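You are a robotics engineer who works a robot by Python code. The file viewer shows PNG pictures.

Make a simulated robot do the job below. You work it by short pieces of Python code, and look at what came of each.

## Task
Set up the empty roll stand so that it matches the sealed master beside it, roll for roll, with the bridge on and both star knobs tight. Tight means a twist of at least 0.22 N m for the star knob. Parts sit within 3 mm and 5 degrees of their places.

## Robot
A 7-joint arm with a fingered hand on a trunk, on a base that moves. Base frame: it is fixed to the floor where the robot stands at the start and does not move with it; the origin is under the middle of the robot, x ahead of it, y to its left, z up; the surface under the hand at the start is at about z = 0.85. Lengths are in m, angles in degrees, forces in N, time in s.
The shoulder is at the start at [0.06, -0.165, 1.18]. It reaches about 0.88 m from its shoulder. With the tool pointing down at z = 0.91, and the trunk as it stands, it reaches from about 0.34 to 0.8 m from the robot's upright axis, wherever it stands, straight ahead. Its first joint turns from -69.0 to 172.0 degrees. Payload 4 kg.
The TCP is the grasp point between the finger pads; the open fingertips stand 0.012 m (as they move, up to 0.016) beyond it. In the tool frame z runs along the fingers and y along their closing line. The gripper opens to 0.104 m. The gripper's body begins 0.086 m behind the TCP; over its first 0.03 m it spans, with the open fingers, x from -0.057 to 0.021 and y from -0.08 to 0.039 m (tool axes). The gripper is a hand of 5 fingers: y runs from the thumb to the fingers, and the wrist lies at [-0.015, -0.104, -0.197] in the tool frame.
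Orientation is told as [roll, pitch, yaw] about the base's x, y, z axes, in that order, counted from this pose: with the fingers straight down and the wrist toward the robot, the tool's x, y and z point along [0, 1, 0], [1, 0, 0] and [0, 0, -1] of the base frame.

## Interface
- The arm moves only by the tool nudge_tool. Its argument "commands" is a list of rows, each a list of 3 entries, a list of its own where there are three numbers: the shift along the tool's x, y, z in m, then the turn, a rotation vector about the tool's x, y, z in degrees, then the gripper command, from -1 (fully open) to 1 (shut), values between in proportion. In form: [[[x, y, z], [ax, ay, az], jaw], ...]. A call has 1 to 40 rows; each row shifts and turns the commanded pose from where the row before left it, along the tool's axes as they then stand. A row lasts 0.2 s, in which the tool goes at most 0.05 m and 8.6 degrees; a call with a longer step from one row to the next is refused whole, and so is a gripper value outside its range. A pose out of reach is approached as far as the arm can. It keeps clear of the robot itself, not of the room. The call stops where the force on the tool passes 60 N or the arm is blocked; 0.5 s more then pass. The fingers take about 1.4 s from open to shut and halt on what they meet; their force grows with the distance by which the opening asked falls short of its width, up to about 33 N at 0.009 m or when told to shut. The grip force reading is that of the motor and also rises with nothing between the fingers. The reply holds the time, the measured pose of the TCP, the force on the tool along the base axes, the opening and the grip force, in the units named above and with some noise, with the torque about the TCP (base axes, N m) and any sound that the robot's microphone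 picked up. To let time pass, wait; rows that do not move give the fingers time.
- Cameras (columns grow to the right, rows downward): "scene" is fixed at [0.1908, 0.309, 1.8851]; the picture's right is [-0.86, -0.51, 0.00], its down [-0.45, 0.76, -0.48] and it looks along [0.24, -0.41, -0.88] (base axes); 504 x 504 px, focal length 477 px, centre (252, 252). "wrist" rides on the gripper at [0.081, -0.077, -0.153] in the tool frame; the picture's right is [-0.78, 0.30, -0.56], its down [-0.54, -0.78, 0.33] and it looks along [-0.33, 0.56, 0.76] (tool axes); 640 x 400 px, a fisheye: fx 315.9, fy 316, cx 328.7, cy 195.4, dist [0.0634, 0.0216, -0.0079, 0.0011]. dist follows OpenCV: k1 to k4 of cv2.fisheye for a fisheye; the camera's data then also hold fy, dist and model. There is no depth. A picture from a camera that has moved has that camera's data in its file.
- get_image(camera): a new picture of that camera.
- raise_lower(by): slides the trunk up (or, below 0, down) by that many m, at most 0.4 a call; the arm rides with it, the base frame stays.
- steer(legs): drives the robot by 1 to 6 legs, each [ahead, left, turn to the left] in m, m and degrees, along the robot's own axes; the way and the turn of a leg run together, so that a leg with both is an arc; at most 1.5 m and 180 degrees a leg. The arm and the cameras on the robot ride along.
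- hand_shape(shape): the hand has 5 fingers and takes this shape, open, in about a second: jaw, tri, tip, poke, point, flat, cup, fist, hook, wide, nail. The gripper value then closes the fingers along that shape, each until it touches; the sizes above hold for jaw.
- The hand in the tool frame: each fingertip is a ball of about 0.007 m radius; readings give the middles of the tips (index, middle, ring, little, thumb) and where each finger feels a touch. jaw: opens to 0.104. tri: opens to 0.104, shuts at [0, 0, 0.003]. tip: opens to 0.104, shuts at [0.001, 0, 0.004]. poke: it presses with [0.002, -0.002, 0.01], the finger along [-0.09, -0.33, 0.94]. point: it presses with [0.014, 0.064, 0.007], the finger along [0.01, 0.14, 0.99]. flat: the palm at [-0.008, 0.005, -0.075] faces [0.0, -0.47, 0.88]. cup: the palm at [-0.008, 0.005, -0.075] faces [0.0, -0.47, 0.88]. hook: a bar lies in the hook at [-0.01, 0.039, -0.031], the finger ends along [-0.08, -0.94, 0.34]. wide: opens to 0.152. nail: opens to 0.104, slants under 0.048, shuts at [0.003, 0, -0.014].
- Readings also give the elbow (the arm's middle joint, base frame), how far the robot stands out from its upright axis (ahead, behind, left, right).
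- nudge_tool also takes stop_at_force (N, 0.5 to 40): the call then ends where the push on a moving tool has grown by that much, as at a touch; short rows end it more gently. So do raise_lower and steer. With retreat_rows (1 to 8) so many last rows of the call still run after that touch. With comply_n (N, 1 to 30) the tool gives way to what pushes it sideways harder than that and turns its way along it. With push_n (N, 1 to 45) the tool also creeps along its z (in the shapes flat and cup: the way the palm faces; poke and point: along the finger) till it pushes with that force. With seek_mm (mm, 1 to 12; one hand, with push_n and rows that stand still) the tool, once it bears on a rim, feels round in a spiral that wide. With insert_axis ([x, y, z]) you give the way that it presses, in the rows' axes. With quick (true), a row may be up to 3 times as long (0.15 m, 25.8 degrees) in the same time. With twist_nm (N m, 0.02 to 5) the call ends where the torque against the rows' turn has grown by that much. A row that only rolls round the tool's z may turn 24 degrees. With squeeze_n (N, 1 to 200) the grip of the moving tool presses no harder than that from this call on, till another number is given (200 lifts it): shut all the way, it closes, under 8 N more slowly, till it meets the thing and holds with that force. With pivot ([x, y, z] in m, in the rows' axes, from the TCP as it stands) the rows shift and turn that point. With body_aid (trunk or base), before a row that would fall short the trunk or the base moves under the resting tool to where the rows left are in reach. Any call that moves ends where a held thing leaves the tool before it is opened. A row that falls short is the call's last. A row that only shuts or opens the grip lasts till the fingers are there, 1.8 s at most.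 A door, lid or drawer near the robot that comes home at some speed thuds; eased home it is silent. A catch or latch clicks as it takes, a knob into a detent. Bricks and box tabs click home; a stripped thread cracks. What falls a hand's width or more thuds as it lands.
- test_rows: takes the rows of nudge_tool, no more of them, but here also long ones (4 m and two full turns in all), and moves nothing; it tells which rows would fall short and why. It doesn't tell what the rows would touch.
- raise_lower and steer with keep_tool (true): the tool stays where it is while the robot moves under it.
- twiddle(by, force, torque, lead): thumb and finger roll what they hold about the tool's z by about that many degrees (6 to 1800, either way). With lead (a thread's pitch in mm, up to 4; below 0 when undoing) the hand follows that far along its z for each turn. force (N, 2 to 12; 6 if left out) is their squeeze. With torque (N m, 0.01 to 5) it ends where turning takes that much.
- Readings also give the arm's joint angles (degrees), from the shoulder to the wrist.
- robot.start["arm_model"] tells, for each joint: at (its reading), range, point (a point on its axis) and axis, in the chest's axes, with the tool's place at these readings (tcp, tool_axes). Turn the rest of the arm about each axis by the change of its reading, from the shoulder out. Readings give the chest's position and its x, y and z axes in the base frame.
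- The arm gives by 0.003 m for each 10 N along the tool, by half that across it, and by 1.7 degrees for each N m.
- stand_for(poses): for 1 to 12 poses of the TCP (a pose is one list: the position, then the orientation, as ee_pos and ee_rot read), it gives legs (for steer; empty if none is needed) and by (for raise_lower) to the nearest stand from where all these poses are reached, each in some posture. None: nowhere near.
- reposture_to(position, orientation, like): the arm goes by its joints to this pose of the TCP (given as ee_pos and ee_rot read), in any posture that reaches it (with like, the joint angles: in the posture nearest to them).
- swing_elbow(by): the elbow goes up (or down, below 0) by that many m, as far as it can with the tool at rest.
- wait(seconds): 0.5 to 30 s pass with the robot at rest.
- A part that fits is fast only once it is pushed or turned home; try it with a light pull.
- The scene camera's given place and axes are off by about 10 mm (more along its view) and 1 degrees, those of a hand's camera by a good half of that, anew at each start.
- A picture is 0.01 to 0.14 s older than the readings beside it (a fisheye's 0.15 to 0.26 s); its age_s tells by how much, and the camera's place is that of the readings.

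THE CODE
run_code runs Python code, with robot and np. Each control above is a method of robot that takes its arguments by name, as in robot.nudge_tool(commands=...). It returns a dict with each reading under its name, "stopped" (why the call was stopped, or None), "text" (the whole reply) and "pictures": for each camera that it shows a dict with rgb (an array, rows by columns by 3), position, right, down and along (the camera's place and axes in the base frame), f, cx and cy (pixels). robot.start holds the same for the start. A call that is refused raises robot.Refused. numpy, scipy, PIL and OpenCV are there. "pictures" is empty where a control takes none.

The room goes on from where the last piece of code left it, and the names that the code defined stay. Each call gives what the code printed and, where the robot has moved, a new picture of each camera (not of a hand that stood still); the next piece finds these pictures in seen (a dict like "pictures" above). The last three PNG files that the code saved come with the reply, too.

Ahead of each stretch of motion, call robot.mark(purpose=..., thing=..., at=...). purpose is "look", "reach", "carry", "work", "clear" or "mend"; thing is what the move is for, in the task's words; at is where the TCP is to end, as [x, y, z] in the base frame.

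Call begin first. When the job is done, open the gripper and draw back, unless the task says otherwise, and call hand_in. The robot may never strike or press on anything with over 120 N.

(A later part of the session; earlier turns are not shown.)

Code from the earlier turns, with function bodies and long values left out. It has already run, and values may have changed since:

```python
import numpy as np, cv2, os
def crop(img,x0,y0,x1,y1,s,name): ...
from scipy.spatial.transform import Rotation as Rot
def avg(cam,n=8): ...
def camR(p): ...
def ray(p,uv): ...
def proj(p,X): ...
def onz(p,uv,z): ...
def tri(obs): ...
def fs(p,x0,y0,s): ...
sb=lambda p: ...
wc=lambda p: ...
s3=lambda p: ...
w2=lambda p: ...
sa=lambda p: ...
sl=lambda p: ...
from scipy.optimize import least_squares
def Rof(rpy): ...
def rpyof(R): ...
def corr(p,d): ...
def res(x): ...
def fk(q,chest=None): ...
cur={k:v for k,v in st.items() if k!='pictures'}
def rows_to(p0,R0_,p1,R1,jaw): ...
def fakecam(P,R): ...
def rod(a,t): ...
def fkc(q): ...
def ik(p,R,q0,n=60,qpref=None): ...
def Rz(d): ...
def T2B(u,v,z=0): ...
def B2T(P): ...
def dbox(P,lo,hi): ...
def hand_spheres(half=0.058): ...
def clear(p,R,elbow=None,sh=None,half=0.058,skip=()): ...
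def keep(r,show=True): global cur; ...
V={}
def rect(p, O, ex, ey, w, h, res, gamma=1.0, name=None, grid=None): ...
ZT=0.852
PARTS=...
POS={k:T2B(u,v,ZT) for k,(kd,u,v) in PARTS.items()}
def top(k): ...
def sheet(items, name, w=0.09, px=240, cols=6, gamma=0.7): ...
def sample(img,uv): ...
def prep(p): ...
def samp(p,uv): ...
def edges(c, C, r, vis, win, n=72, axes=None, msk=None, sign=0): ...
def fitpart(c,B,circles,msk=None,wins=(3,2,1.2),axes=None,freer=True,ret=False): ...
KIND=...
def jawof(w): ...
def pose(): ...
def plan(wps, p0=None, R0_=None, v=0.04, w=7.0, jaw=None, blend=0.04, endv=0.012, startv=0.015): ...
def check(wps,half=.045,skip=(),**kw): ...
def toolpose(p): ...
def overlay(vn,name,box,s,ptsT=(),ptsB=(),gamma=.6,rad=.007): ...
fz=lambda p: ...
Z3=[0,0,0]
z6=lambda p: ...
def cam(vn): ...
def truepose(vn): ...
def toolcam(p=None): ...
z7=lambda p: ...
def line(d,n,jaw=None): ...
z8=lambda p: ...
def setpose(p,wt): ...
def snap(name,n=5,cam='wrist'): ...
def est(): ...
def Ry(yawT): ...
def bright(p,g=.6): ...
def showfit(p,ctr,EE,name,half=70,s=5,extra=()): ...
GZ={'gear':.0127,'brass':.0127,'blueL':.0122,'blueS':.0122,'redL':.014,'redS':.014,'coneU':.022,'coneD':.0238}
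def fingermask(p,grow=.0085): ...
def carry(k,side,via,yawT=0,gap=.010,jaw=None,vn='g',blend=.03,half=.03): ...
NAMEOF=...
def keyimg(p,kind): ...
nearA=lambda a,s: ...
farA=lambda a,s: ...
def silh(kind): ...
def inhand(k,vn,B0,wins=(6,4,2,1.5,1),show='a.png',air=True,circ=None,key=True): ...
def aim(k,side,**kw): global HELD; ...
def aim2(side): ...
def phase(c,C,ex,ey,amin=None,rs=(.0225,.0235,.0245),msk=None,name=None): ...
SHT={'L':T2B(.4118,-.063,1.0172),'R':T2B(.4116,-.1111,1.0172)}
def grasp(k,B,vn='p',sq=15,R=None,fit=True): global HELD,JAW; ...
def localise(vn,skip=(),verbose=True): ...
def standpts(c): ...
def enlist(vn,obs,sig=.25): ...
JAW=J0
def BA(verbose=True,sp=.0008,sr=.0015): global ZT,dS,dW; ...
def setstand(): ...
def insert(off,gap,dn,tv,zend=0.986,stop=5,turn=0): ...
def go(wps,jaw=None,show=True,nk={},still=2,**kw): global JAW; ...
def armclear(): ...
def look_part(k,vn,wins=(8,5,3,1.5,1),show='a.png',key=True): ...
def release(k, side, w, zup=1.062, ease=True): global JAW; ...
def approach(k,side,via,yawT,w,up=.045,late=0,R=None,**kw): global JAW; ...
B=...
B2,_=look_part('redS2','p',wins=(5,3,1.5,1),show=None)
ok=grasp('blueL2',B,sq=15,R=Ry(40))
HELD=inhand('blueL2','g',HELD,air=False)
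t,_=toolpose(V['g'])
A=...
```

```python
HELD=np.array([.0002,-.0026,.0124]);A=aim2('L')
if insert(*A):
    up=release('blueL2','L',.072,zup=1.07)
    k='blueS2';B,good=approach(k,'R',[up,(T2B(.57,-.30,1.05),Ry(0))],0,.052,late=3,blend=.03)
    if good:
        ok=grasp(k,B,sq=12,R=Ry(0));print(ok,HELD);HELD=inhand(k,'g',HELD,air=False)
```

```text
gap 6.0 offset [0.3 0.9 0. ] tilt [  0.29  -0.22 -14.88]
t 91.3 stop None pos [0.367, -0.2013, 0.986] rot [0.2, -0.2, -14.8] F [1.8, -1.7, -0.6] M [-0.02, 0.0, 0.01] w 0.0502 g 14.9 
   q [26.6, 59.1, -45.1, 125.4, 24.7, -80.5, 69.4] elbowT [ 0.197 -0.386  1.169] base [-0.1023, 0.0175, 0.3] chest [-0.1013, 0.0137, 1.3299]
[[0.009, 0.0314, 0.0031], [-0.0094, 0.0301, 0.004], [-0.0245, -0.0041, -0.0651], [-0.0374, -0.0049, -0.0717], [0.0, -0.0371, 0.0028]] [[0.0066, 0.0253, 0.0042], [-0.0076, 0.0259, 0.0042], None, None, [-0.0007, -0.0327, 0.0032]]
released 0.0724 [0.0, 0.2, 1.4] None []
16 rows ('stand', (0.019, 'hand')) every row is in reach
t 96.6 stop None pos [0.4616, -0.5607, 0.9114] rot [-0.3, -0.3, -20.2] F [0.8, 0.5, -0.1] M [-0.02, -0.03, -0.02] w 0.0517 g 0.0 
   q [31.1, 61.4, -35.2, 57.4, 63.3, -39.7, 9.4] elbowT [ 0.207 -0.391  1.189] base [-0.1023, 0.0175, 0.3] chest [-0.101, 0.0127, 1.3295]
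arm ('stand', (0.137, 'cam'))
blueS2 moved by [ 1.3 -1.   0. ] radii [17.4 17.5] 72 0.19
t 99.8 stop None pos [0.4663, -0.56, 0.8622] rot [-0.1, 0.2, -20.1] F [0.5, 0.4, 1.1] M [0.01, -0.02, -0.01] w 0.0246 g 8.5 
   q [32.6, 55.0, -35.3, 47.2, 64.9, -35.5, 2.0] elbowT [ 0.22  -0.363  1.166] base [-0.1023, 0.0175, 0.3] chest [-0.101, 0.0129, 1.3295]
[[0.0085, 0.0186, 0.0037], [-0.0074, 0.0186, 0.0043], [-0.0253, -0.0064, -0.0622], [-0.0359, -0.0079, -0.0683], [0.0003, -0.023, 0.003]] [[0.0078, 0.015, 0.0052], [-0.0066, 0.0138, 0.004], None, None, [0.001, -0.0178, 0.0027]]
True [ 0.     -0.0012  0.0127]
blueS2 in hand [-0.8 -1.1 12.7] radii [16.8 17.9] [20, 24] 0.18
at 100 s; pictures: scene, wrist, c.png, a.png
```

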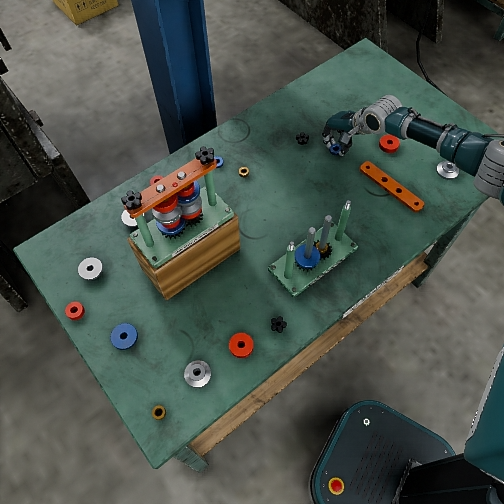

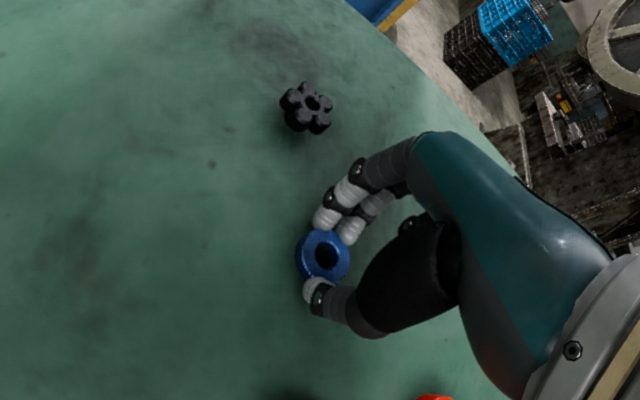

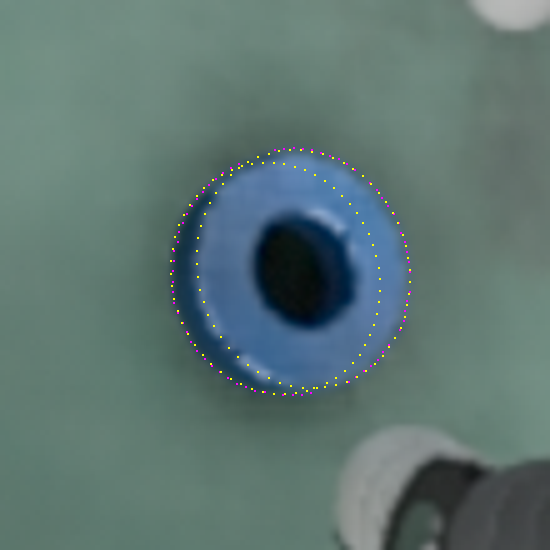

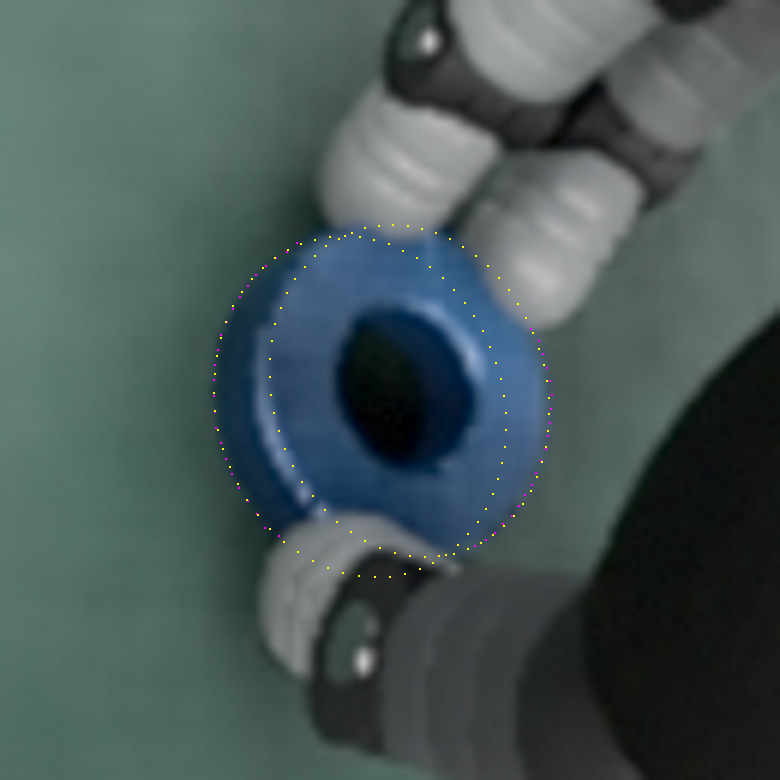

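```python
BIAS=np.array([-.0004,.0004,0])
def aim2(side):
    tv,Rv=truepose('h')
    s=Rv.T@(SHT[side]-tv);dn=Rv.T@[0,0,-1.];gap=(s-HELD)@dn;off=s-HELD-gap*dn+BIAS
    print('gap',round(gap*1e3,1),'offset',(off*1e3).round(1),'tilt',rpyof(Rv).round(2));return off,gap,dn,tv
V['gk2']=V['g'];POS['knob2']=onz(cam('g'),(312,103),ZT+.022)[0]*[1,1,0]+[0,0,ZT];print(B2T(POS['knob2']))
t,_=toolpose(V['g'])
if carry('blueS2','R',[(t*[1,1,0]+[0,0,1.075],Ry(3))],yawT=5,blend=.1): A=aim('blueS2','R')
```

```text
[ 0.7107 -0.3142  0.8496]
18 rows; clear ('stand', (0.011, 'hand')) ; every row is in reach
t 101.5 stop stopped in row 6: the held thing left the tool; the commanded pose is now the measured one pos [0.4651, -0.5585, 0.9843] rot [0.1, -0.1, -18.6] F [-0.1, -0.6, -0.8] M [0.0, 0.01, -0.02] w 0.0092 g 0.0 
   q [34.2, 67.6, -34.3, 65.5, 65.9, -47.3, 10.6] elbowT [ 0.201 -0.411  1.22 ] base [-0.1022, 0.0175, 0.4] chest [-0.1013, 0.0118, 1.3302]
[[0.0092, 0.0102, 0.0042], [-0.0084, 0.0112, 0.0035], [-0.0249, -0.0066, -0.0562], [-0.0355, -0.0085, -0.0619], [-0.0002, -0.0137, 0.0025]] None
Traceback (most recent call last):
  File "code37", line 10, in aim
    snap('h');localise('h');HELD=inhand(k,'h',HELD,**kw);return aim2(side)
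              ~~~~~~~~^^^^^
  File "code43", line 21, in localise
    s=least_squares(f,np.zeros(6),loss='soft_l1',x_scale=1e-3);DV[vn]=s.x
  File "code43", line 20, in <lambda>
    f=lambda d:np.r_[((proj(corr(lite,dW+d),X)-UV)/.25).ravel(),d[:3]/.0015,d[3:]/.0015]
                       ~~~~^^^^^^^^^^^^^^^^^^^
  File "code2", line 25, in proj
    X=np.atleast_2d(np.array(X,float)); c=(X-p['position'])@camR(p)
                                           ~^~~~~~~~~~~~~~
ValueError: operands could not be broadcast together with shapes (1,0) (3,)
at 102 s; pictures: scene, wrist
```

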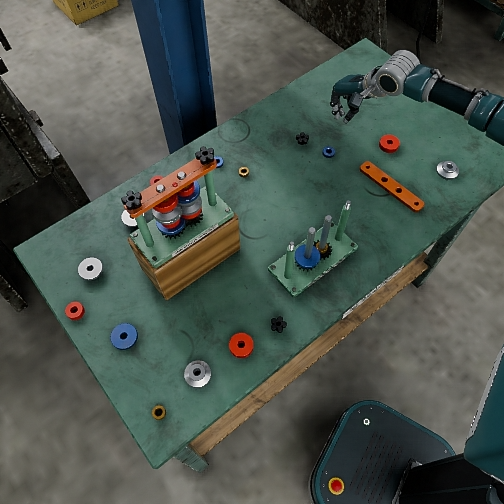

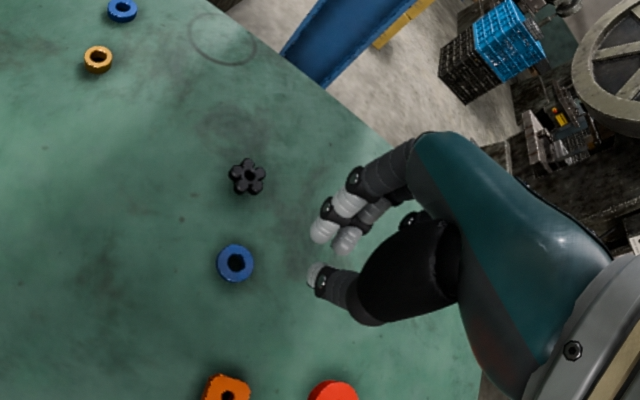

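```python
k='blueS2';snap('p');POS[k]=onz(cam('p'),(235.5,262),ZT+.01)[0]*[1,1,0]+[0,0,ZT]
B,good=look_part(k,'p',show=None);POS[k]=B;print(B2T(B),good)
def Rth(yawT,a=-1.3): return Ry(yawT)@Rot.from_euler('x',a,degrees=True).as_matrix()
def grasp_low(k,B,R,sq=12,vn='p'):
    global JAW,HELD
    t,R_=toolpose(V[vn]);G=np.array([B[0],B[1],ZT+.0165])+R@np.array([0,.0015,0]);dn=R.T@[0,0,-1.]
    rows,_=plan([(G,R)],p0=t,R0_=R_,v=.022,endv=.005)
    keep(robot.nudge_tool(commands=rows),False)
    r=keep(robot.nudge_tool(commands=line(dn*.009,9),stop_at_force=2));print(r['fingertips'],r.get('touch'))
    if r['stopped'] is None: print('no touch');return False
    JAW=1.;r=keep(robot.nudge_tool(commands=[[Z3,Z3,1.0]]*4,squeeze_n=sq));print(r['fingertips'],r.get('touch'))
    snap('g');ft=np.array(cur['fingertips']);HELD=np.array([0,((ft[0,1]+ft[1,1])/2+ft[4,1])/2+.001,.0112])
    tch=cur.get('touch') or [None]*5
    return tch[4] is not None and tch[0] is not None and tch[1] is not None and cur['grasp_force']>.85*sq
robot.mark(purpose='mend',thing='small blue roll that slipped',at=[float(a) for a in B+[0,0,.012]])
t,R_=toolpose(V['p']);go([(B+[0,0,.045],Rth(0))],jaw=jawof(.048),p0=t,R0_=R_);snap('p');B,good=look_part(k,'p',show='c.png')
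if good:
    ok=grasp_low(k,B,Rth(0));print(ok);HELD=inhand(k,'g',HELD,air=False)
```

```text
blueS2 moved by [ 0.4 -0.9  0. ] radii [17.4 17.5] 72 0.11
[ 0.6324 -0.3453  0.8496] True
t 103.2 stop None pos [0.4758, -0.5397, 0.895] rot [-0.4, -1.0, -19.8] F [0.0, -0.6, -0.1] M [0.01, 0.0, 0.01] w 0.0475 g 0.1 
   q [31.6, 58.6, -36.0, 57.0, 59.1, -38.1, 12.4] elbowT [ 0.213 -0.38   1.179] base [-0.1023, 0.0175, 0.3] chest [-0.1021, 0.0128, 1.3304]
blueS2 moved by [1.2 0.2 0. ] radii [17.6 17.3] 72 0.11
t 106.1 stop stopped in row 5: the force on the tool changed by as much as was asked; the commanded pose now lies on the row's line, as far along as the tool got pos [0.4793, -0.5424, 0.8632] rot [0.4, -1.8, -20.3] F [0.4, 1.0, 1.1] M [0.05, 0.04, -0.01] w 0.0473 g 0.1 
   q [32.1, 54.5, -35.8, 49.8, 61.0, -33.9, 7.4] elbowT [ 0.217 -0.362  1.16 ] base [-0.1023, 0.0175, 0.3] chest [-0.1021, 0.0131, 1.3304]
[[0.0094, 0.0302, 0.0042], [-0.0079, 0.031, 0.0042], [-0.0249, -0.0066, -0.0562], [-0.0358, -0.0079, -0.0606], [0.0007, -0.0318, 0.0027]] [None, None, None, None, [0.0041, -0.0365, 0.0118]]
t 108.8 stop None pos [0.4776, -0.5427, 0.8629] rot [0.4, -1.9, -20.3] F [0.1, 0.4, 1.0] M [0.0, -0.01, 0.03] w 0.0254 g 8.1 
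   q [31.8, 54.7, -35.8, 50.2, 60.8, -33.8, 7.8] elbowT [ 0.219 -0.36   1.162] base [-0.1022, 0.0175, 0.3] chest [-0.1021, 0.013, 1.3304]
[[0.0087, 0.0198, 0.0044], [-0.0097, 0.0175, 0.0048], [-0.0249, -0.0041, -0.0668], [-0.0364, -0.006, -0.0699], [0.0001, -0.0233, 0.003]] [[0.0077, 0.0154, 0.0041], [-0.0065, 0.0131, 0.004], None, None, [0.0007, -0.018, 0.004]]
False
blueS2 in hand [ 2.8 -2.6 11.2] radii [17.1 17. ] [22, 25] 0.12
at 109 s; pictures: scene, wrist, c.png, a.png
```

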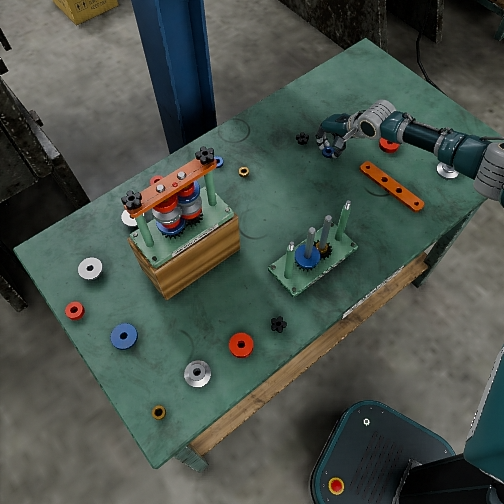

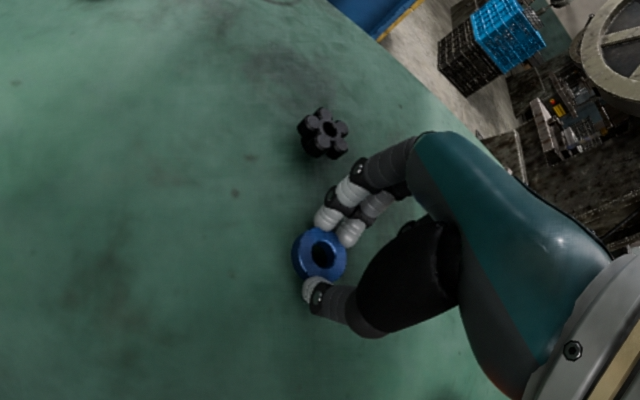

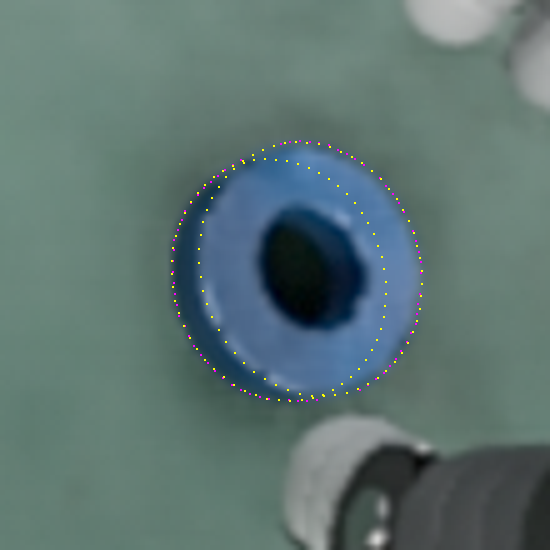

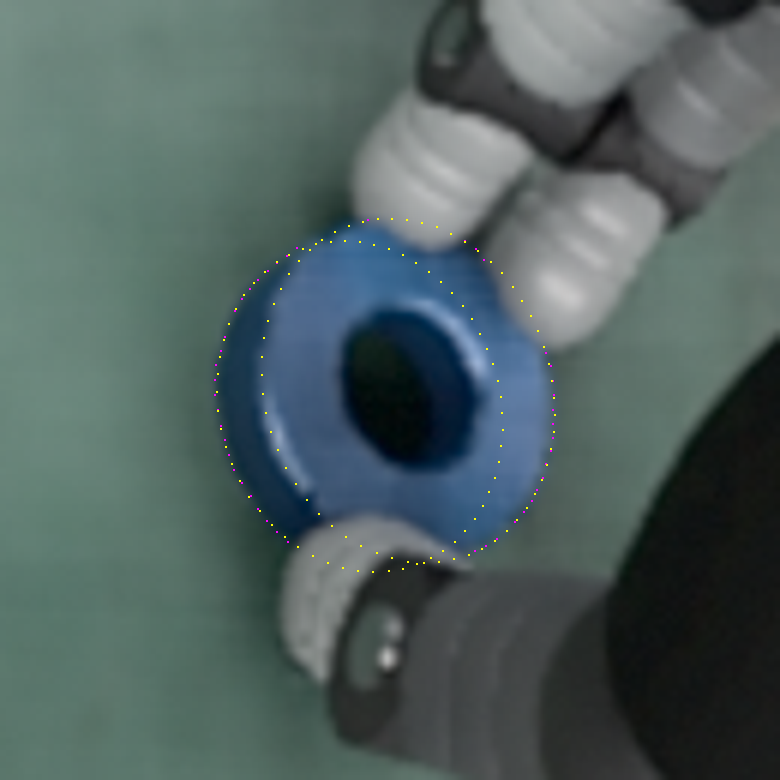

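```python
t,R_=toolpose(V['g']);JAW=jawof(.043)
ctr=t+R_@np.array([.0023,-.0022,.012]);Rl=Rth(0,+.3);G=np.array([ctr[0],ctr[1],t[2]])+Rl@np.array([0,.001,0])
row=rows_to(t,Rof(cur['ee_rot']),G,Rl,JAW)
keep(robot.nudge_tool(commands=[[Z3,Z3,JAW]]+row),False)
r=keep(robot.nudge_tool(commands=line([0,0,.006],8),stop_at_force=4));print(r['fingertips'],r.get('touch'))
if r['stopped']:
    JAW=1.;r=keep(robot.nudge_tool(commands=[[Z3,Z3,1.0]]*4,squeeze_n=11,push_n=5));print(r['text'])
    snap('g');HELD=inhand(k,'g',np.array([0,-.002,.011]),air=False)
```

```text
t 112.0 stop stopped in row 5: the force on the tool changed by as much as was asked; the commanded pose now lies on the row's line, as far along as the tool got pos [0.4791, -0.5402, 0.8611] rot [-0.3, 0.3, -19.8] F [0.4, 0.5, 1.4] M [0.01, -0.02, -0.03] w 0.0434 g 0.0 
   q [33.6, 53.8, -36.4, 48.7, 60.9, -36.5, 6.2] elbowT [ 0.222 -0.36   1.166] base [-0.1023, 0.0175, 0.4] chest [-0.1022, 0.0132, 1.3304]
[[0.009, 0.0289, 0.0042], [-0.0079, 0.0287, 0.0036], [-0.0252, -0.0069, -0.056], [-0.0359, -0.008, -0.0621], [0.0009, -0.0296, 0.0025]] [None, [-0.0125, 0.0275, 0.0121], None, None, [0.0043, -0.0326, 0.0122]]
t 113.7 stop None pos [0.4794, -0.5407, 0.8609] rot [-0.2, 0.2, -19.8] F [0.0, -0.1, 4.9] M [-0.03, 0.04, -0.02] w 0.0277 g 11.3 
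   q [33.8, 53.6, -36.3, 48.2, 61.2, -36.3, 5.6] elbowT [ 0.222 -0.358  1.165] base [-0.1023, 0.0175, 0.3] chest [-0.1029, 0.0139, 1.3285]
clock: 113.7
ee_pos: [0.4794, -0.5407, 0.8609]
ee_rot: [-0.2, 0.2, -19.8]
wrist_force: [0.0, -0.1, 4.9]
mean force: [-0.49, -0.02, 4.21]
wrist_torque: [-0.03, 0.04, -0.02]
gripper_width: 0.0277
grasp_force: 11.3
shape: tri
fingertips: [[0.0086, 0.0201, 0.004], [-0.0085, 0.0191, 0.0037], [-0.0251, -0.0068, -0.0624], [-0.0356, -0.0086, -0.067], [-0.0001, -0.0213, 0.0027]]
touch: [[0.0077, 0.0163, 0.0043], [-0.0084, 0.015, 0.0062], -, -, [0.001, -0.0188, 0.0043]]
joint angles: [33.8, 53.6, -36.3, 48.2, 61.2, -36.3, 5.6]
elbow: [0.0867, -0.412, 1.1652]
joints allow a turn about the tool's z of: [80.0, 0.0]
trunk travel left (down, up): [-0.824, 0.086]
robot x, y, heading: [-0.1023, 0.0175, 0.3]
stands out: [0.635, 0.24, 0.24, 0.628]
chest position: [-0.1029, 0.0139, 1.3285]
chest axes: [[1.0, 0.0043, -0.0016], [-0.0043, 1.0, 0.0036], [0.0016, -0.0036, 1.0]]
blueS2 in hand [ 1.  -1.3 11. ] radii [17.5 17. ] [18, 25] 0.11
at 114 s; pictures: scene, wrist, a.png
```

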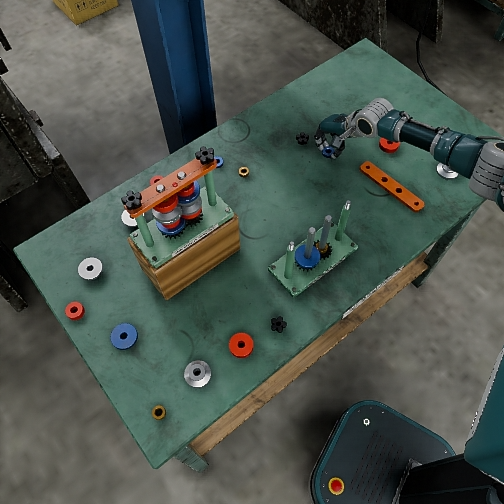

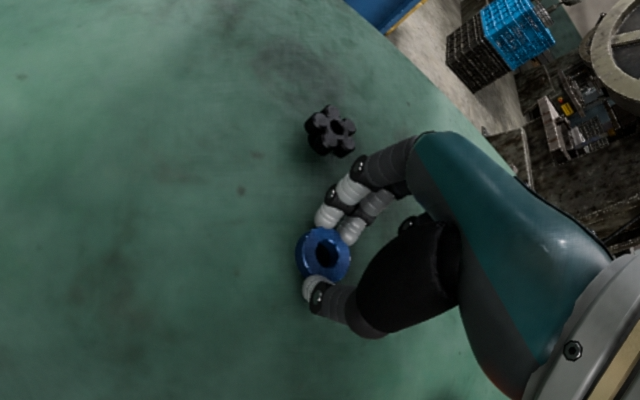

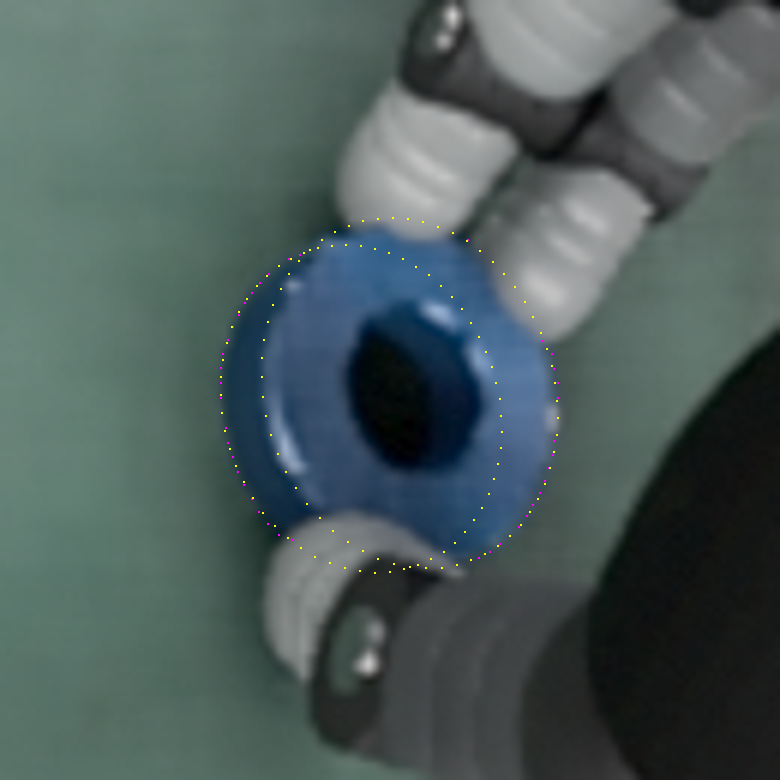

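```python
def carry(k,side,via,yawT=0,gap=.011,vn='g',blend=.03,half=.03,R=None,goal=None):
    t,R_=toolpose(V[vn]) if vn else pose();R=Ry(yawT) if R is None else R;goal=SHT[side]+[0,0,gap]-R@HELD if goal is None else goal
    wps=via+[(goal+[0,0,.018],R),(goal,R)]
    if not check(wps,half=half,skip=('stacks','plate'),p0=t,R0_=R_,blend=blend,endv=.006,startv=.008): return False
    robot.mark(purpose='carry',thing=NAMEOF[PARTS[k][0]]+' onto the '+{'L':'left','R':'right'}[side]+' shaft',at=[float(a) for a in SHT[side]-[0,0,.032]])
    r=go(wps,p0=t,R0_=R_,blend=blend,endv=.006,startv=.008);print(cur['fingertips'],cur.get('touch'));return r['stopped'] is None
def lift(k,side,h=.016):
    global HELD
    robot.mark(purpose='carry',thing=NAMEOF[PARTS[k][0]]+(' onto the '+{'L':'left','R':'right'}[side]+' shaft' if side else ''),at=[float(a) for a in SHT[side or 'L']-[0,0,.032]])
    r=keep(robot.nudge_tool(commands=line([0,0,-h*.25],1)+line([0,0,-h*.75],2)+[[Z3,Z3,JAW]]));print(r['fingertips'],r.get('touch'));snap('g')
    tch=cur.get('touch') or [None]*5
    return r['stopped'] is None and all(tch[i] is not None for i in(0,1,4))
if lift(k,'R'):
    HELD=inhand(k,'g',HELD,air=False,show='c.png');t,_=toolpose(V['g'])
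    if cur['grasp_force']>9.5 and carry(k,'R',[(t*[1,1,0]+[0,0,1.075],Ry(3))],yawT=5,blend=.1): A=aim(k,'R')
```

```text
t 114.7 stop None pos [0.4784, -0.5407, 0.8764] rot [-0.3, 0.3, -19.8] F [0.1, -0.5, -0.9] M [0.03, -0.06, -0.03] w 0.0283 g 11.1 
   q [33.3, 55.5, -36.1, 51.8, 60.1, -38.1, 8.3] elbowT [ 0.219 -0.367  1.169] base [-0.1022, 0.0175, 0.3] chest [-0.1018, 0.0128, 1.3292]
[[0.0086, 0.0201, 0.004], [-0.0093, 0.0191, 0.003], [-0.0253, -0.0045, -0.0651], [-0.0365, -0.0061, -0.0711], [-0.0001, -0.0213, 0.0027]] [[0.0078, 0.0156, 0.0024], [-0.007, 0.014, 0.0035], None, None, [0.0008, -0.0172, 0.0033]]
blueS2 in hand [ 1.1 -1.2 11. ] radii [17.2 17. ] [21, 26] 0.11
17 rows; clear ('stand', (0.011, 'hand')) ; every row is in reach
t 119.2 stop None pos [0.3495, -0.2469, 1.0404] rot [0.1, 0.1, -15.1] F [0.2, -0.4, -0.7] M [-0.01, 0.01, -0.02] w 0.027 g 11.0 
   q [26.8, 71.1, -38.5, 130.5, 36.6, -78.3, 68.2] elbowT [ 0.186 -0.426  1.226] base [-0.1023, 0.0175, 0.3] chest [-0.1025, 0.014, 1.33]
[[0.0086, 0.0201, 0.004], [-0.0106, 0.019, 0.0027], [-0.0246, -0.0034, -0.0648], [-0.0365, -0.0061, -0.0711], [-0.0001, -0.0213, 0.0027]] [[0.0072, 0.0163, 0.0035], [-0.0069, 0.014, 0.0031], None, None, [0.0007, -0.0164, 0.0026]]
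localise {'m_e_postLtop': [0.2, 0.1], 'm_e_scrFL': [-0.4, -0.1], 'e_scrFR': [0.1, -0.0], 'shL': [-0.1, -0.1]} shift [ 0.6  1.3 -0.7]
blueS2 in hand [ 1.1 -1.1 11. ] radii [17.1 16.7  8.3  8.7] [22, 25, 22, 22] 0.13
gap 9.7 offset [-1.9 -0.4 -0. ] tilt [  0.22   0.11 -15.09]
at 119 s; pictures: scene, wrist, c.png, a.png
```

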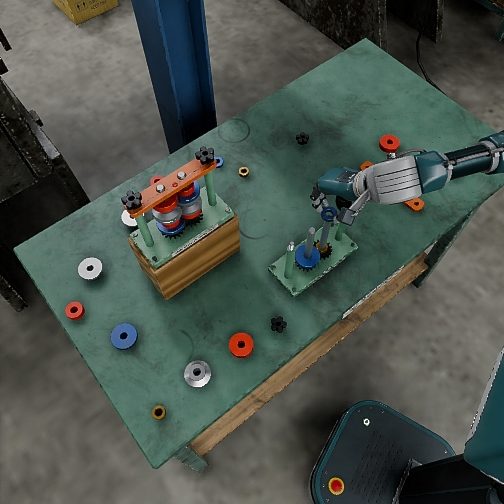

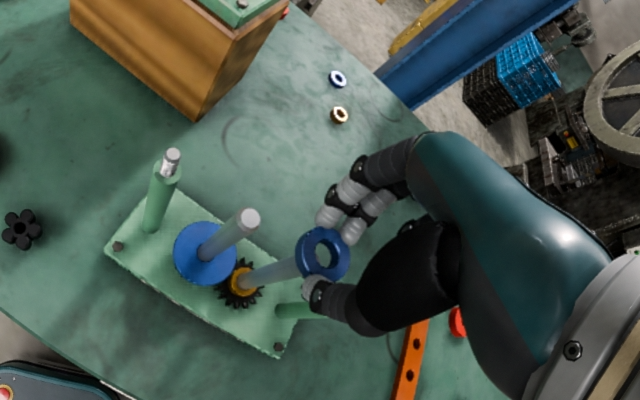

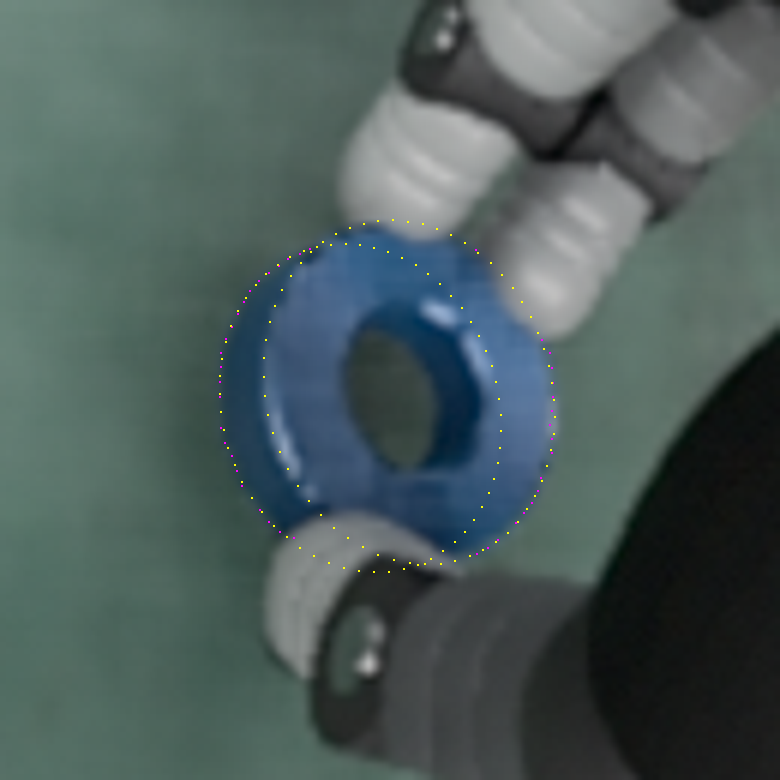

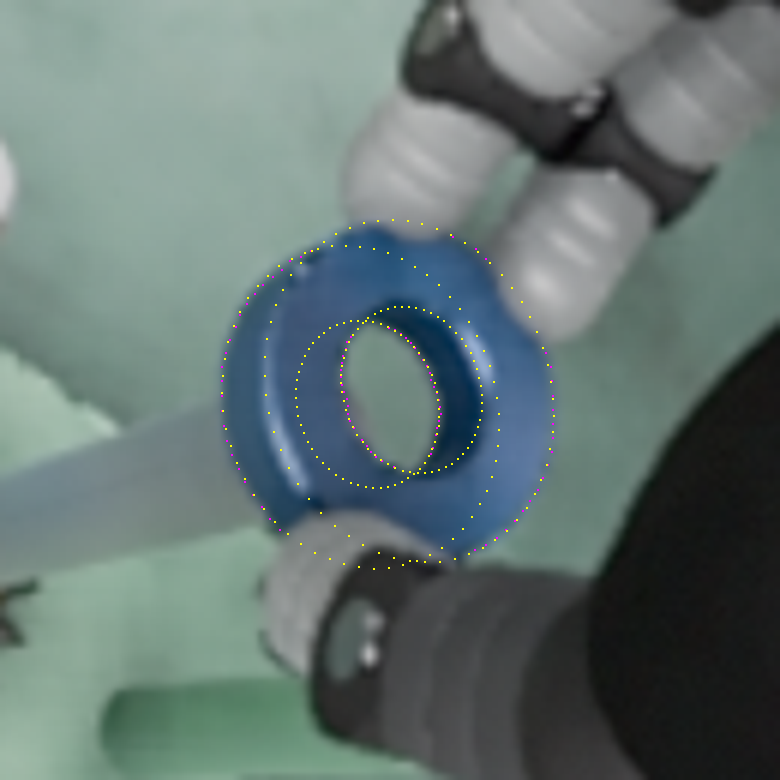

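```python
GZ.update(redL=.0135,redS=.0135)
if insert(*A):
    up=release('blueS2','R',.046,zup=1.07)
    k='redL2';B,good=approach(k,'R',[up,(T2B(.52,-.40,1.05),Ry(-8))],-10,.072,late=3,blend=.03)
    print(good)
    if good and grasp(k,B,sq=15,R=Ry(-10)):
        t,_=toolpose(V['g'])
        if carry(k,'R',[(t*[1,1,0]+[0,0,1.08],Ry(-5))],yawT=5,blend=.1,half=.035): A=aim(k,'R')
```

```text
t 122.2 stop None pos [0.349, -0.2467, 0.9869] rot [0.2, 0.1, -15.1] F [0.3, 2.3, -0.2] M [0.01, 0.01, 0.0] w 0.027 g 11.3 
   q [20.9, 69.5, -41.3, 126.8, 28.8, -72.0, 70.3] elbowT [ 0.173 -0.425  1.21 ] base [-0.1022, 0.0175, 0.4] chest [-0.1024, 0.0149, 1.3284]
[[0.0086, 0.0201, 0.004], [-0.0084, 0.0185, 0.0047], [-0.0246, -0.0034, -0.0648], [-0.0365, -0.0061, -0.0711], [-0.0001, -0.0213, 0.0027]] [[0.0081, 0.0154, 0.0046], [-0.0066, 0.0149, 0.0034], None, None, [0.0011, -0.0162, 0.0021]]
released 0.0455 [-1.0, -0.2, 0.5] None []
17 rows ('stand', (0.021, 'hand')) every row is in reach
t 128.5 stop None pos [0.3444, -0.6521, 0.9069] rot [0.1, -0.1, -30.1] F [0.2, -0.4, 0.1] M [0.01, 0.01, 0.01] w 0.0707 g 0.2 
   q [15.1, 79.2, -41.6, 62.1, 82.8, -25.4, 14.6] elbowT [ 0.156 -0.449  1.257] base [-0.1023, 0.0175, 0.3] chest [-0.1043, 0.0125, 1.3293]
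arm ('stand', (0.199, 'cam'))
redL2 moved by [0.9 1.4 0. ] radii [27.2 27.3] 71 0.3
True
t 131.7 stop None pos [0.3456, -0.6501, 0.8644] rot [0.1, 0.0, -30.2] F [0.5, 1.1, 0.6] M [0.04, 0.03, 0.02] w 0.045 g 15.0 
   q [16.1, 72.4, -41.4, 54.9, 83.0, -23.6, 9.1] elbowT [ 0.165 -0.437  1.221] base [-0.1023, 0.0175, 0.3] chest [-0.1041, 0.0126, 1.3293]
[[0.0093, 0.0284, 0.0045], [-0.0093, 0.0297, 0.0047], [-0.0249, -0.0072, -0.0631], [-0.0361, -0.0066, -0.0682], [0.0005, -0.0319, 0.0028]] [[0.0071, 0.0242, 0.0039], [-0.0086, 0.0249, 0.0037], None, None, [-0.0008, -0.0264, 0.0029]]
19 rows; clear ('stand', (0.017, 'hand')) ; every row is in reach
t 136.9 stop None pos [0.3464, -0.2454, 1.0416] rot [-0.3, 0.2, -15.1] F [0.5, -0.7, -2.3] M [-0.02, 0.01, 0.03] w 0.0438 g 15.1 
   q [23.9, 70.1, -34.8, 131.2, 36.3, -80.1, 67.0] elbowT [ 0.18  -0.427  1.222] base [-0.1023, 0.0175, 0.3] chest [-0.1015, 0.014, 1.3286]
[[0.0087, 0.0279, 0.0035], [-0.0094, 0.0291, 0.0037], [-0.0247, -0.005, -0.0648], [-0.0369, -0.0055, -0.0712], [-0.0003, -0.031, 0.0028]] [[0.0075, 0.0242, 0.0039], [-0.0076, 0.025, 0.0041], None, None, [-0.0018, -0.0273, 0.0028]]
localise {'m_e_postLtop': [0.2, 0.2], 'm_e_scrFL': [-0.2, -0.1], 'e_scrFR': [0.0, 0.1], 'shL': [-0.1, -0.1]} shift [ 0.2  0.5 -0.9]
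redL2 in hand [-1.2 -1.7 14.2] radii [28.8 26.3] [6, 25] 0.1
gap 7.6 offset [ 0.9  3.5 -0. ] tilt [ -0.18   0.25 -15.1 ]
at 137 s; pictures: scene, wrist, c.png, a.png
```

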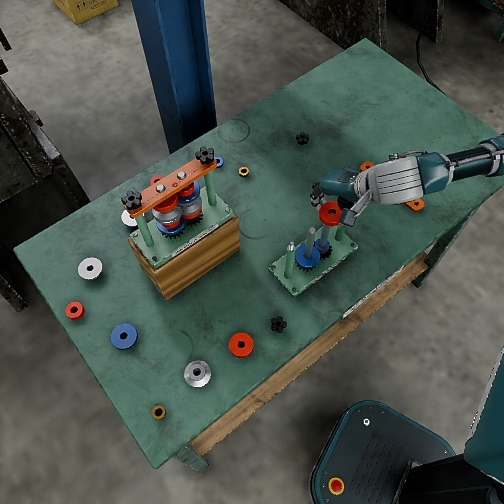

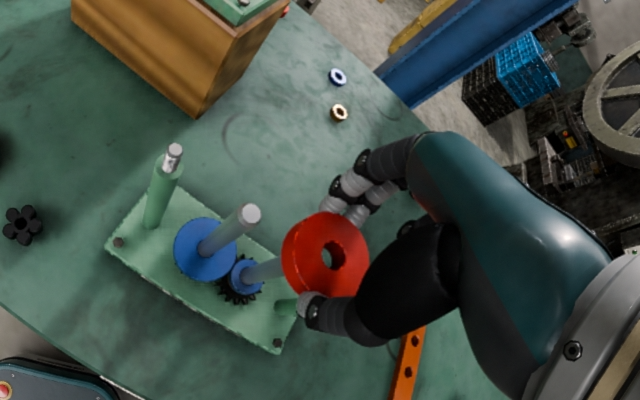

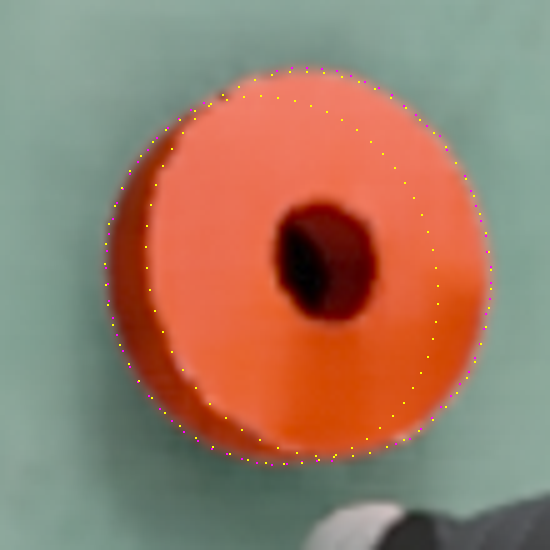

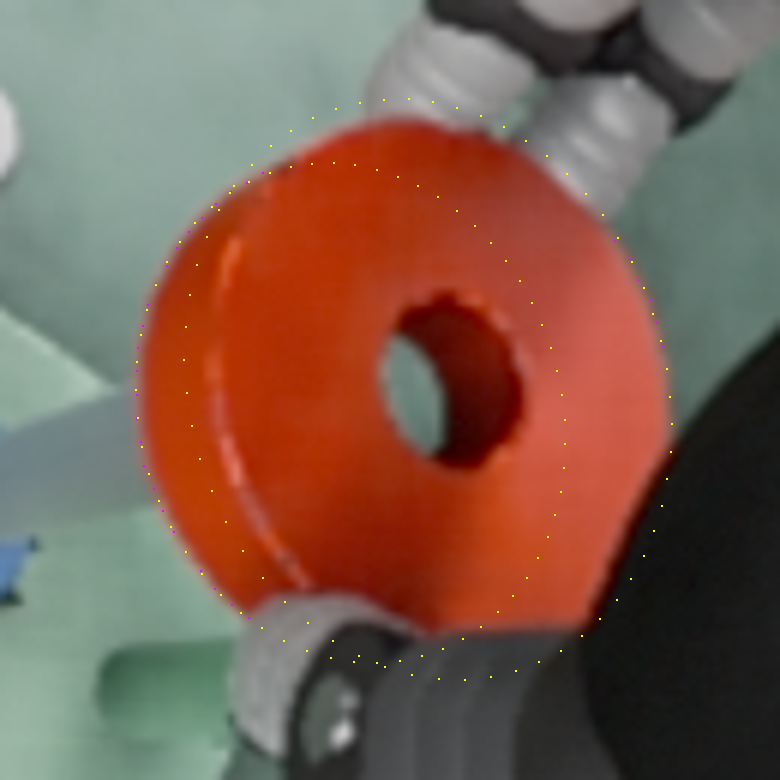

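```python
def fitpart(c,B,circles,msk=None,wins=(3,2,1.2),axes=None,freer=True,ret=False):
    ex,ey=(np.array([1.,0,0]),np.array([0,1.,0])) if axes is None else axes;ez=np.cross(ex,ey)
    B=np.array(B,float);r0=np.array([cc[0] for cc in circles]);ur,idx=np.unique(r0,return_inverse=True);rr_=ur.copy()
    for w in wins:
        Q=[];EE=[]
        for (r,dz,vis,*sg),rr in zip(circles,rr_[idx]):
            E,g=edges(c,B+dz*ez,rr,vis,w,axes=(ex,ey),msk=msk,sign=sg[0] if sg else 0);EE.append(E)
            if len(E)==0: Q.append(np.zeros((0,2)));continue
            d=ray(c,E);X=c['position']+d*(((B+dz*ez-c['position'])@ez)/(d@ez))[:,None];Q.append(np.stack([(X-B)@ex,(X-B)@ey],1))
        px=np.linalg.norm(B-c['position'])/c['f']
        def f(x): return np.concatenate([(np.linalg.norm(q-x[:2],axis=1)-x[2+idx[j]])/(px*.3) for j,q in enumerate(Q)]+[(x[2:]-ur)/(.0003 if freer else .00002)])
        s=least_squares(f,np.r_[0,0,rr_],loss='soft_l1' if w>2 else 'cauchy',x_scale=1e-3);B=B+s.x[0]*ex+s.x[1]*ey;rr_=s.x[2:]
    res=f(s.x)[:-len(ur)]
    out=(B,rr_[idx],len(res),float(np.median(np.abs(res))*.3) if len(res) else 9)
    return out+(EE,) if ret else out
RB=.0085
nearB=lambda a,s:s>.7
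farB=lambda a,s:s<-.7
def silh(kind):
    h=KIND[kind]['h'];r=KIND[kind]['r'];c=.001
    lens=[(RB,h-c,nearA,1),(RB,c,farA,1)] if h<.015 else [(RB,h-c,nearB,1),(RB,c,farB,1)] if h<.02 else []
    if kind=='gear': return lens
    if kind=='coneU': return [(r,h-.0005,'far',-1),(r,h-.0075,'near',-1)]
    if kind=='coneD': return [(r,.0075,'far',-1),(r,.0005,'near',-1)]
    return [(r,h-c*.5,'far',-1),(r,c*.5,'near',-1)]+lens
HELD=inhand('redL2','h',np.array([0,-.001,.0142]));A=aim2('R')
```

```text
redL2 in hand [-2.5 -1.2 14.2] radii [27.5 27.5  8.6  8.6] [6, 26, 18, 18] 0.19
gap 7.6 offset [ 2.3  3.  -0. ] tilt [ -0.18   0.25 -15.1 ]
at 137 s; pictures: a.png
```

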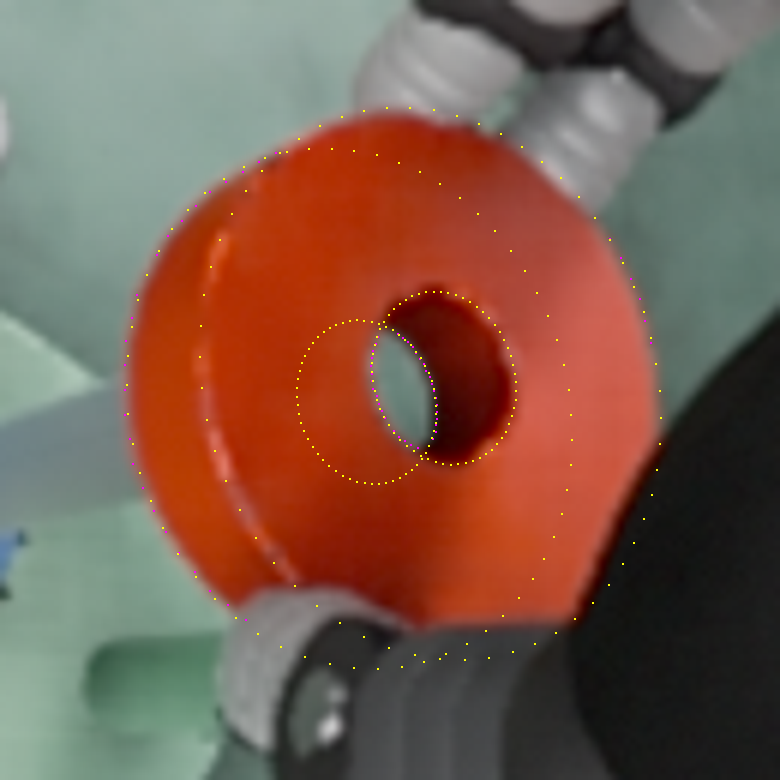

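```python
if insert(*A):
    up=release('redL2','R',.066,zup=1.07)
    go([up],still=1,endv=.02)
    S2=avg('scene');snap('r')
    crop(bright(S2,.7),290,300,504,504,5,'a.png')
    # pillar edges: plan-view rays
    def pr(c,uv):
        d=ray(c,uv)[0];return B2T(c['position'])[:2],B2T(d)[:2]/np.linalg.norm(d[:2])
    def inter(a,b):
        s=np.linalg.solve(np.array([a[1],-b[1]]).T,b[0]-a[0]);return a[0]+s[0]*a[1]
    sL=pr(cam('s'),s3((510,462)));sR=pr(cam('s'),s3((643,380)));wL=pr(cam('w6'),w2((698,160)));wR=pr(cam('w6'),w2((778,226)));xL=pr(cam('w10'),(304,40));xR=pr(cam('w10'),(341,69))
    for n_,r_ in dict(sL=sL,sR=sR,wL=wL,wR=wR,xL=xL,xR=xR).items(): print(n_,r_,[round(r_[0][1]+(u-r_[0][0])*r_[1][1]/r_[1][0],3) for u in(.9,1.,1.1,1.2)])
    for nm,uv,z in [('col1',(1150,1310),.27),('col2',(1090,1455),.27),('col3',(1190,1510),.27),('neck',(1400,1030),1.3),('neck',(1400,1030),1.25)]: print(nm,onz(cam('s'),s3(uv),z)[0])
```

```text
t 140.0 stop None pos [0.3521, -0.2424, 0.9861] rot [-0.3, 0.3, -15.1] F [-0.2, -2.1, -1.9] M [0.02, -0.03, 0.01] w 0.0438 g 14.8 
   q [19.0, 66.6, -38.2, 126.6, 28.0, -74.7, 68.1] elbowT [ 0.174 -0.417  1.196] base [-0.1022, 0.0175, 0.3] chest [-0.1016, 0.0136, 1.3286]
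[[0.0087, 0.0279, 0.0035], [-0.0094, 0.0291, 0.0037], [-0.0247, -0.005, -0.0648], [-0.0369, -0.0055, -0.0712], [-0.0001, -0.0321, 0.0028]] [[0.007, 0.0238, 0.004], [-0.0085, 0.0246, 0.0042], None, None, [-0.0005, -0.0272, 0.0027]]
released 0.0659 [0.6, 0.0, 0.3] None []
t 142.8 stop None pos [0.3512, -0.2426, 1.0722] rot [-0.3, 0.2, -15.1] F [0.8, 0.0, -0.2] M [0.01, -0.02, 0.03] w 0.0659 g 0.0 
   q [27.5, 69.2, -32.3, 131.9, 40.5, -84.5, 64.9] elbowT [ 0.19  -0.423  1.22 ] base [-0.1023, 0.0175, 0.3] chest [-0.1016, 0.0142, 1.3286]
sL (array([0.0732, 0.3563]), array([ 0.9203, -0.3912])) [np.float64(0.005), np.float64(-0.038), np.float64(-0.08), np.float64(-0.123)]
sR (array([0.0732, 0.3563]), array([ 0.8537, -0.5208])) [np.float64(-0.148), np.float64(-0.209), np.float64(-0.27), np.float64(-0.331)]
wL (array([0.3331, 0.0241]), array([ 0.9738, -0.2275])) [np.float64(-0.108), np.float64(-0.132), np.float64(-0.155), np.float64(-0.178)]
wR (array([0.3331, 0.0241]), array([ 0.9145, -0.4047])) [np.float64(-0.227), np.float64(-0.271), np.float64(-0.315), np.float64(-0.359)]
xL (array([ 0.3749, -0.2341]), array([ 1.    , -0.0039])) [np.float64(-0.236), np.float64(-0.237), np.float64(-0.237), np.float64(-0.237)]
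xR (array([ 0.3749, -0.2341]), array([ 0.9847, -0.1742])) [np.float64(-0.327), np.float64(-0.345), np.float64(-0.362), np.float64(-0.38)]
col1 [-0.0431 -0.0707  0.27  ]
col2 [-0.048   0.0888  0.27  ]
col3 [-0.1545  0.0819  0.27  ]
neck [0.0605 0.0121 1.3   ]
neck [ 0.0495 -0.0129  1.25  ]
at 143 s; pictures: scene, wrist, a.png
```

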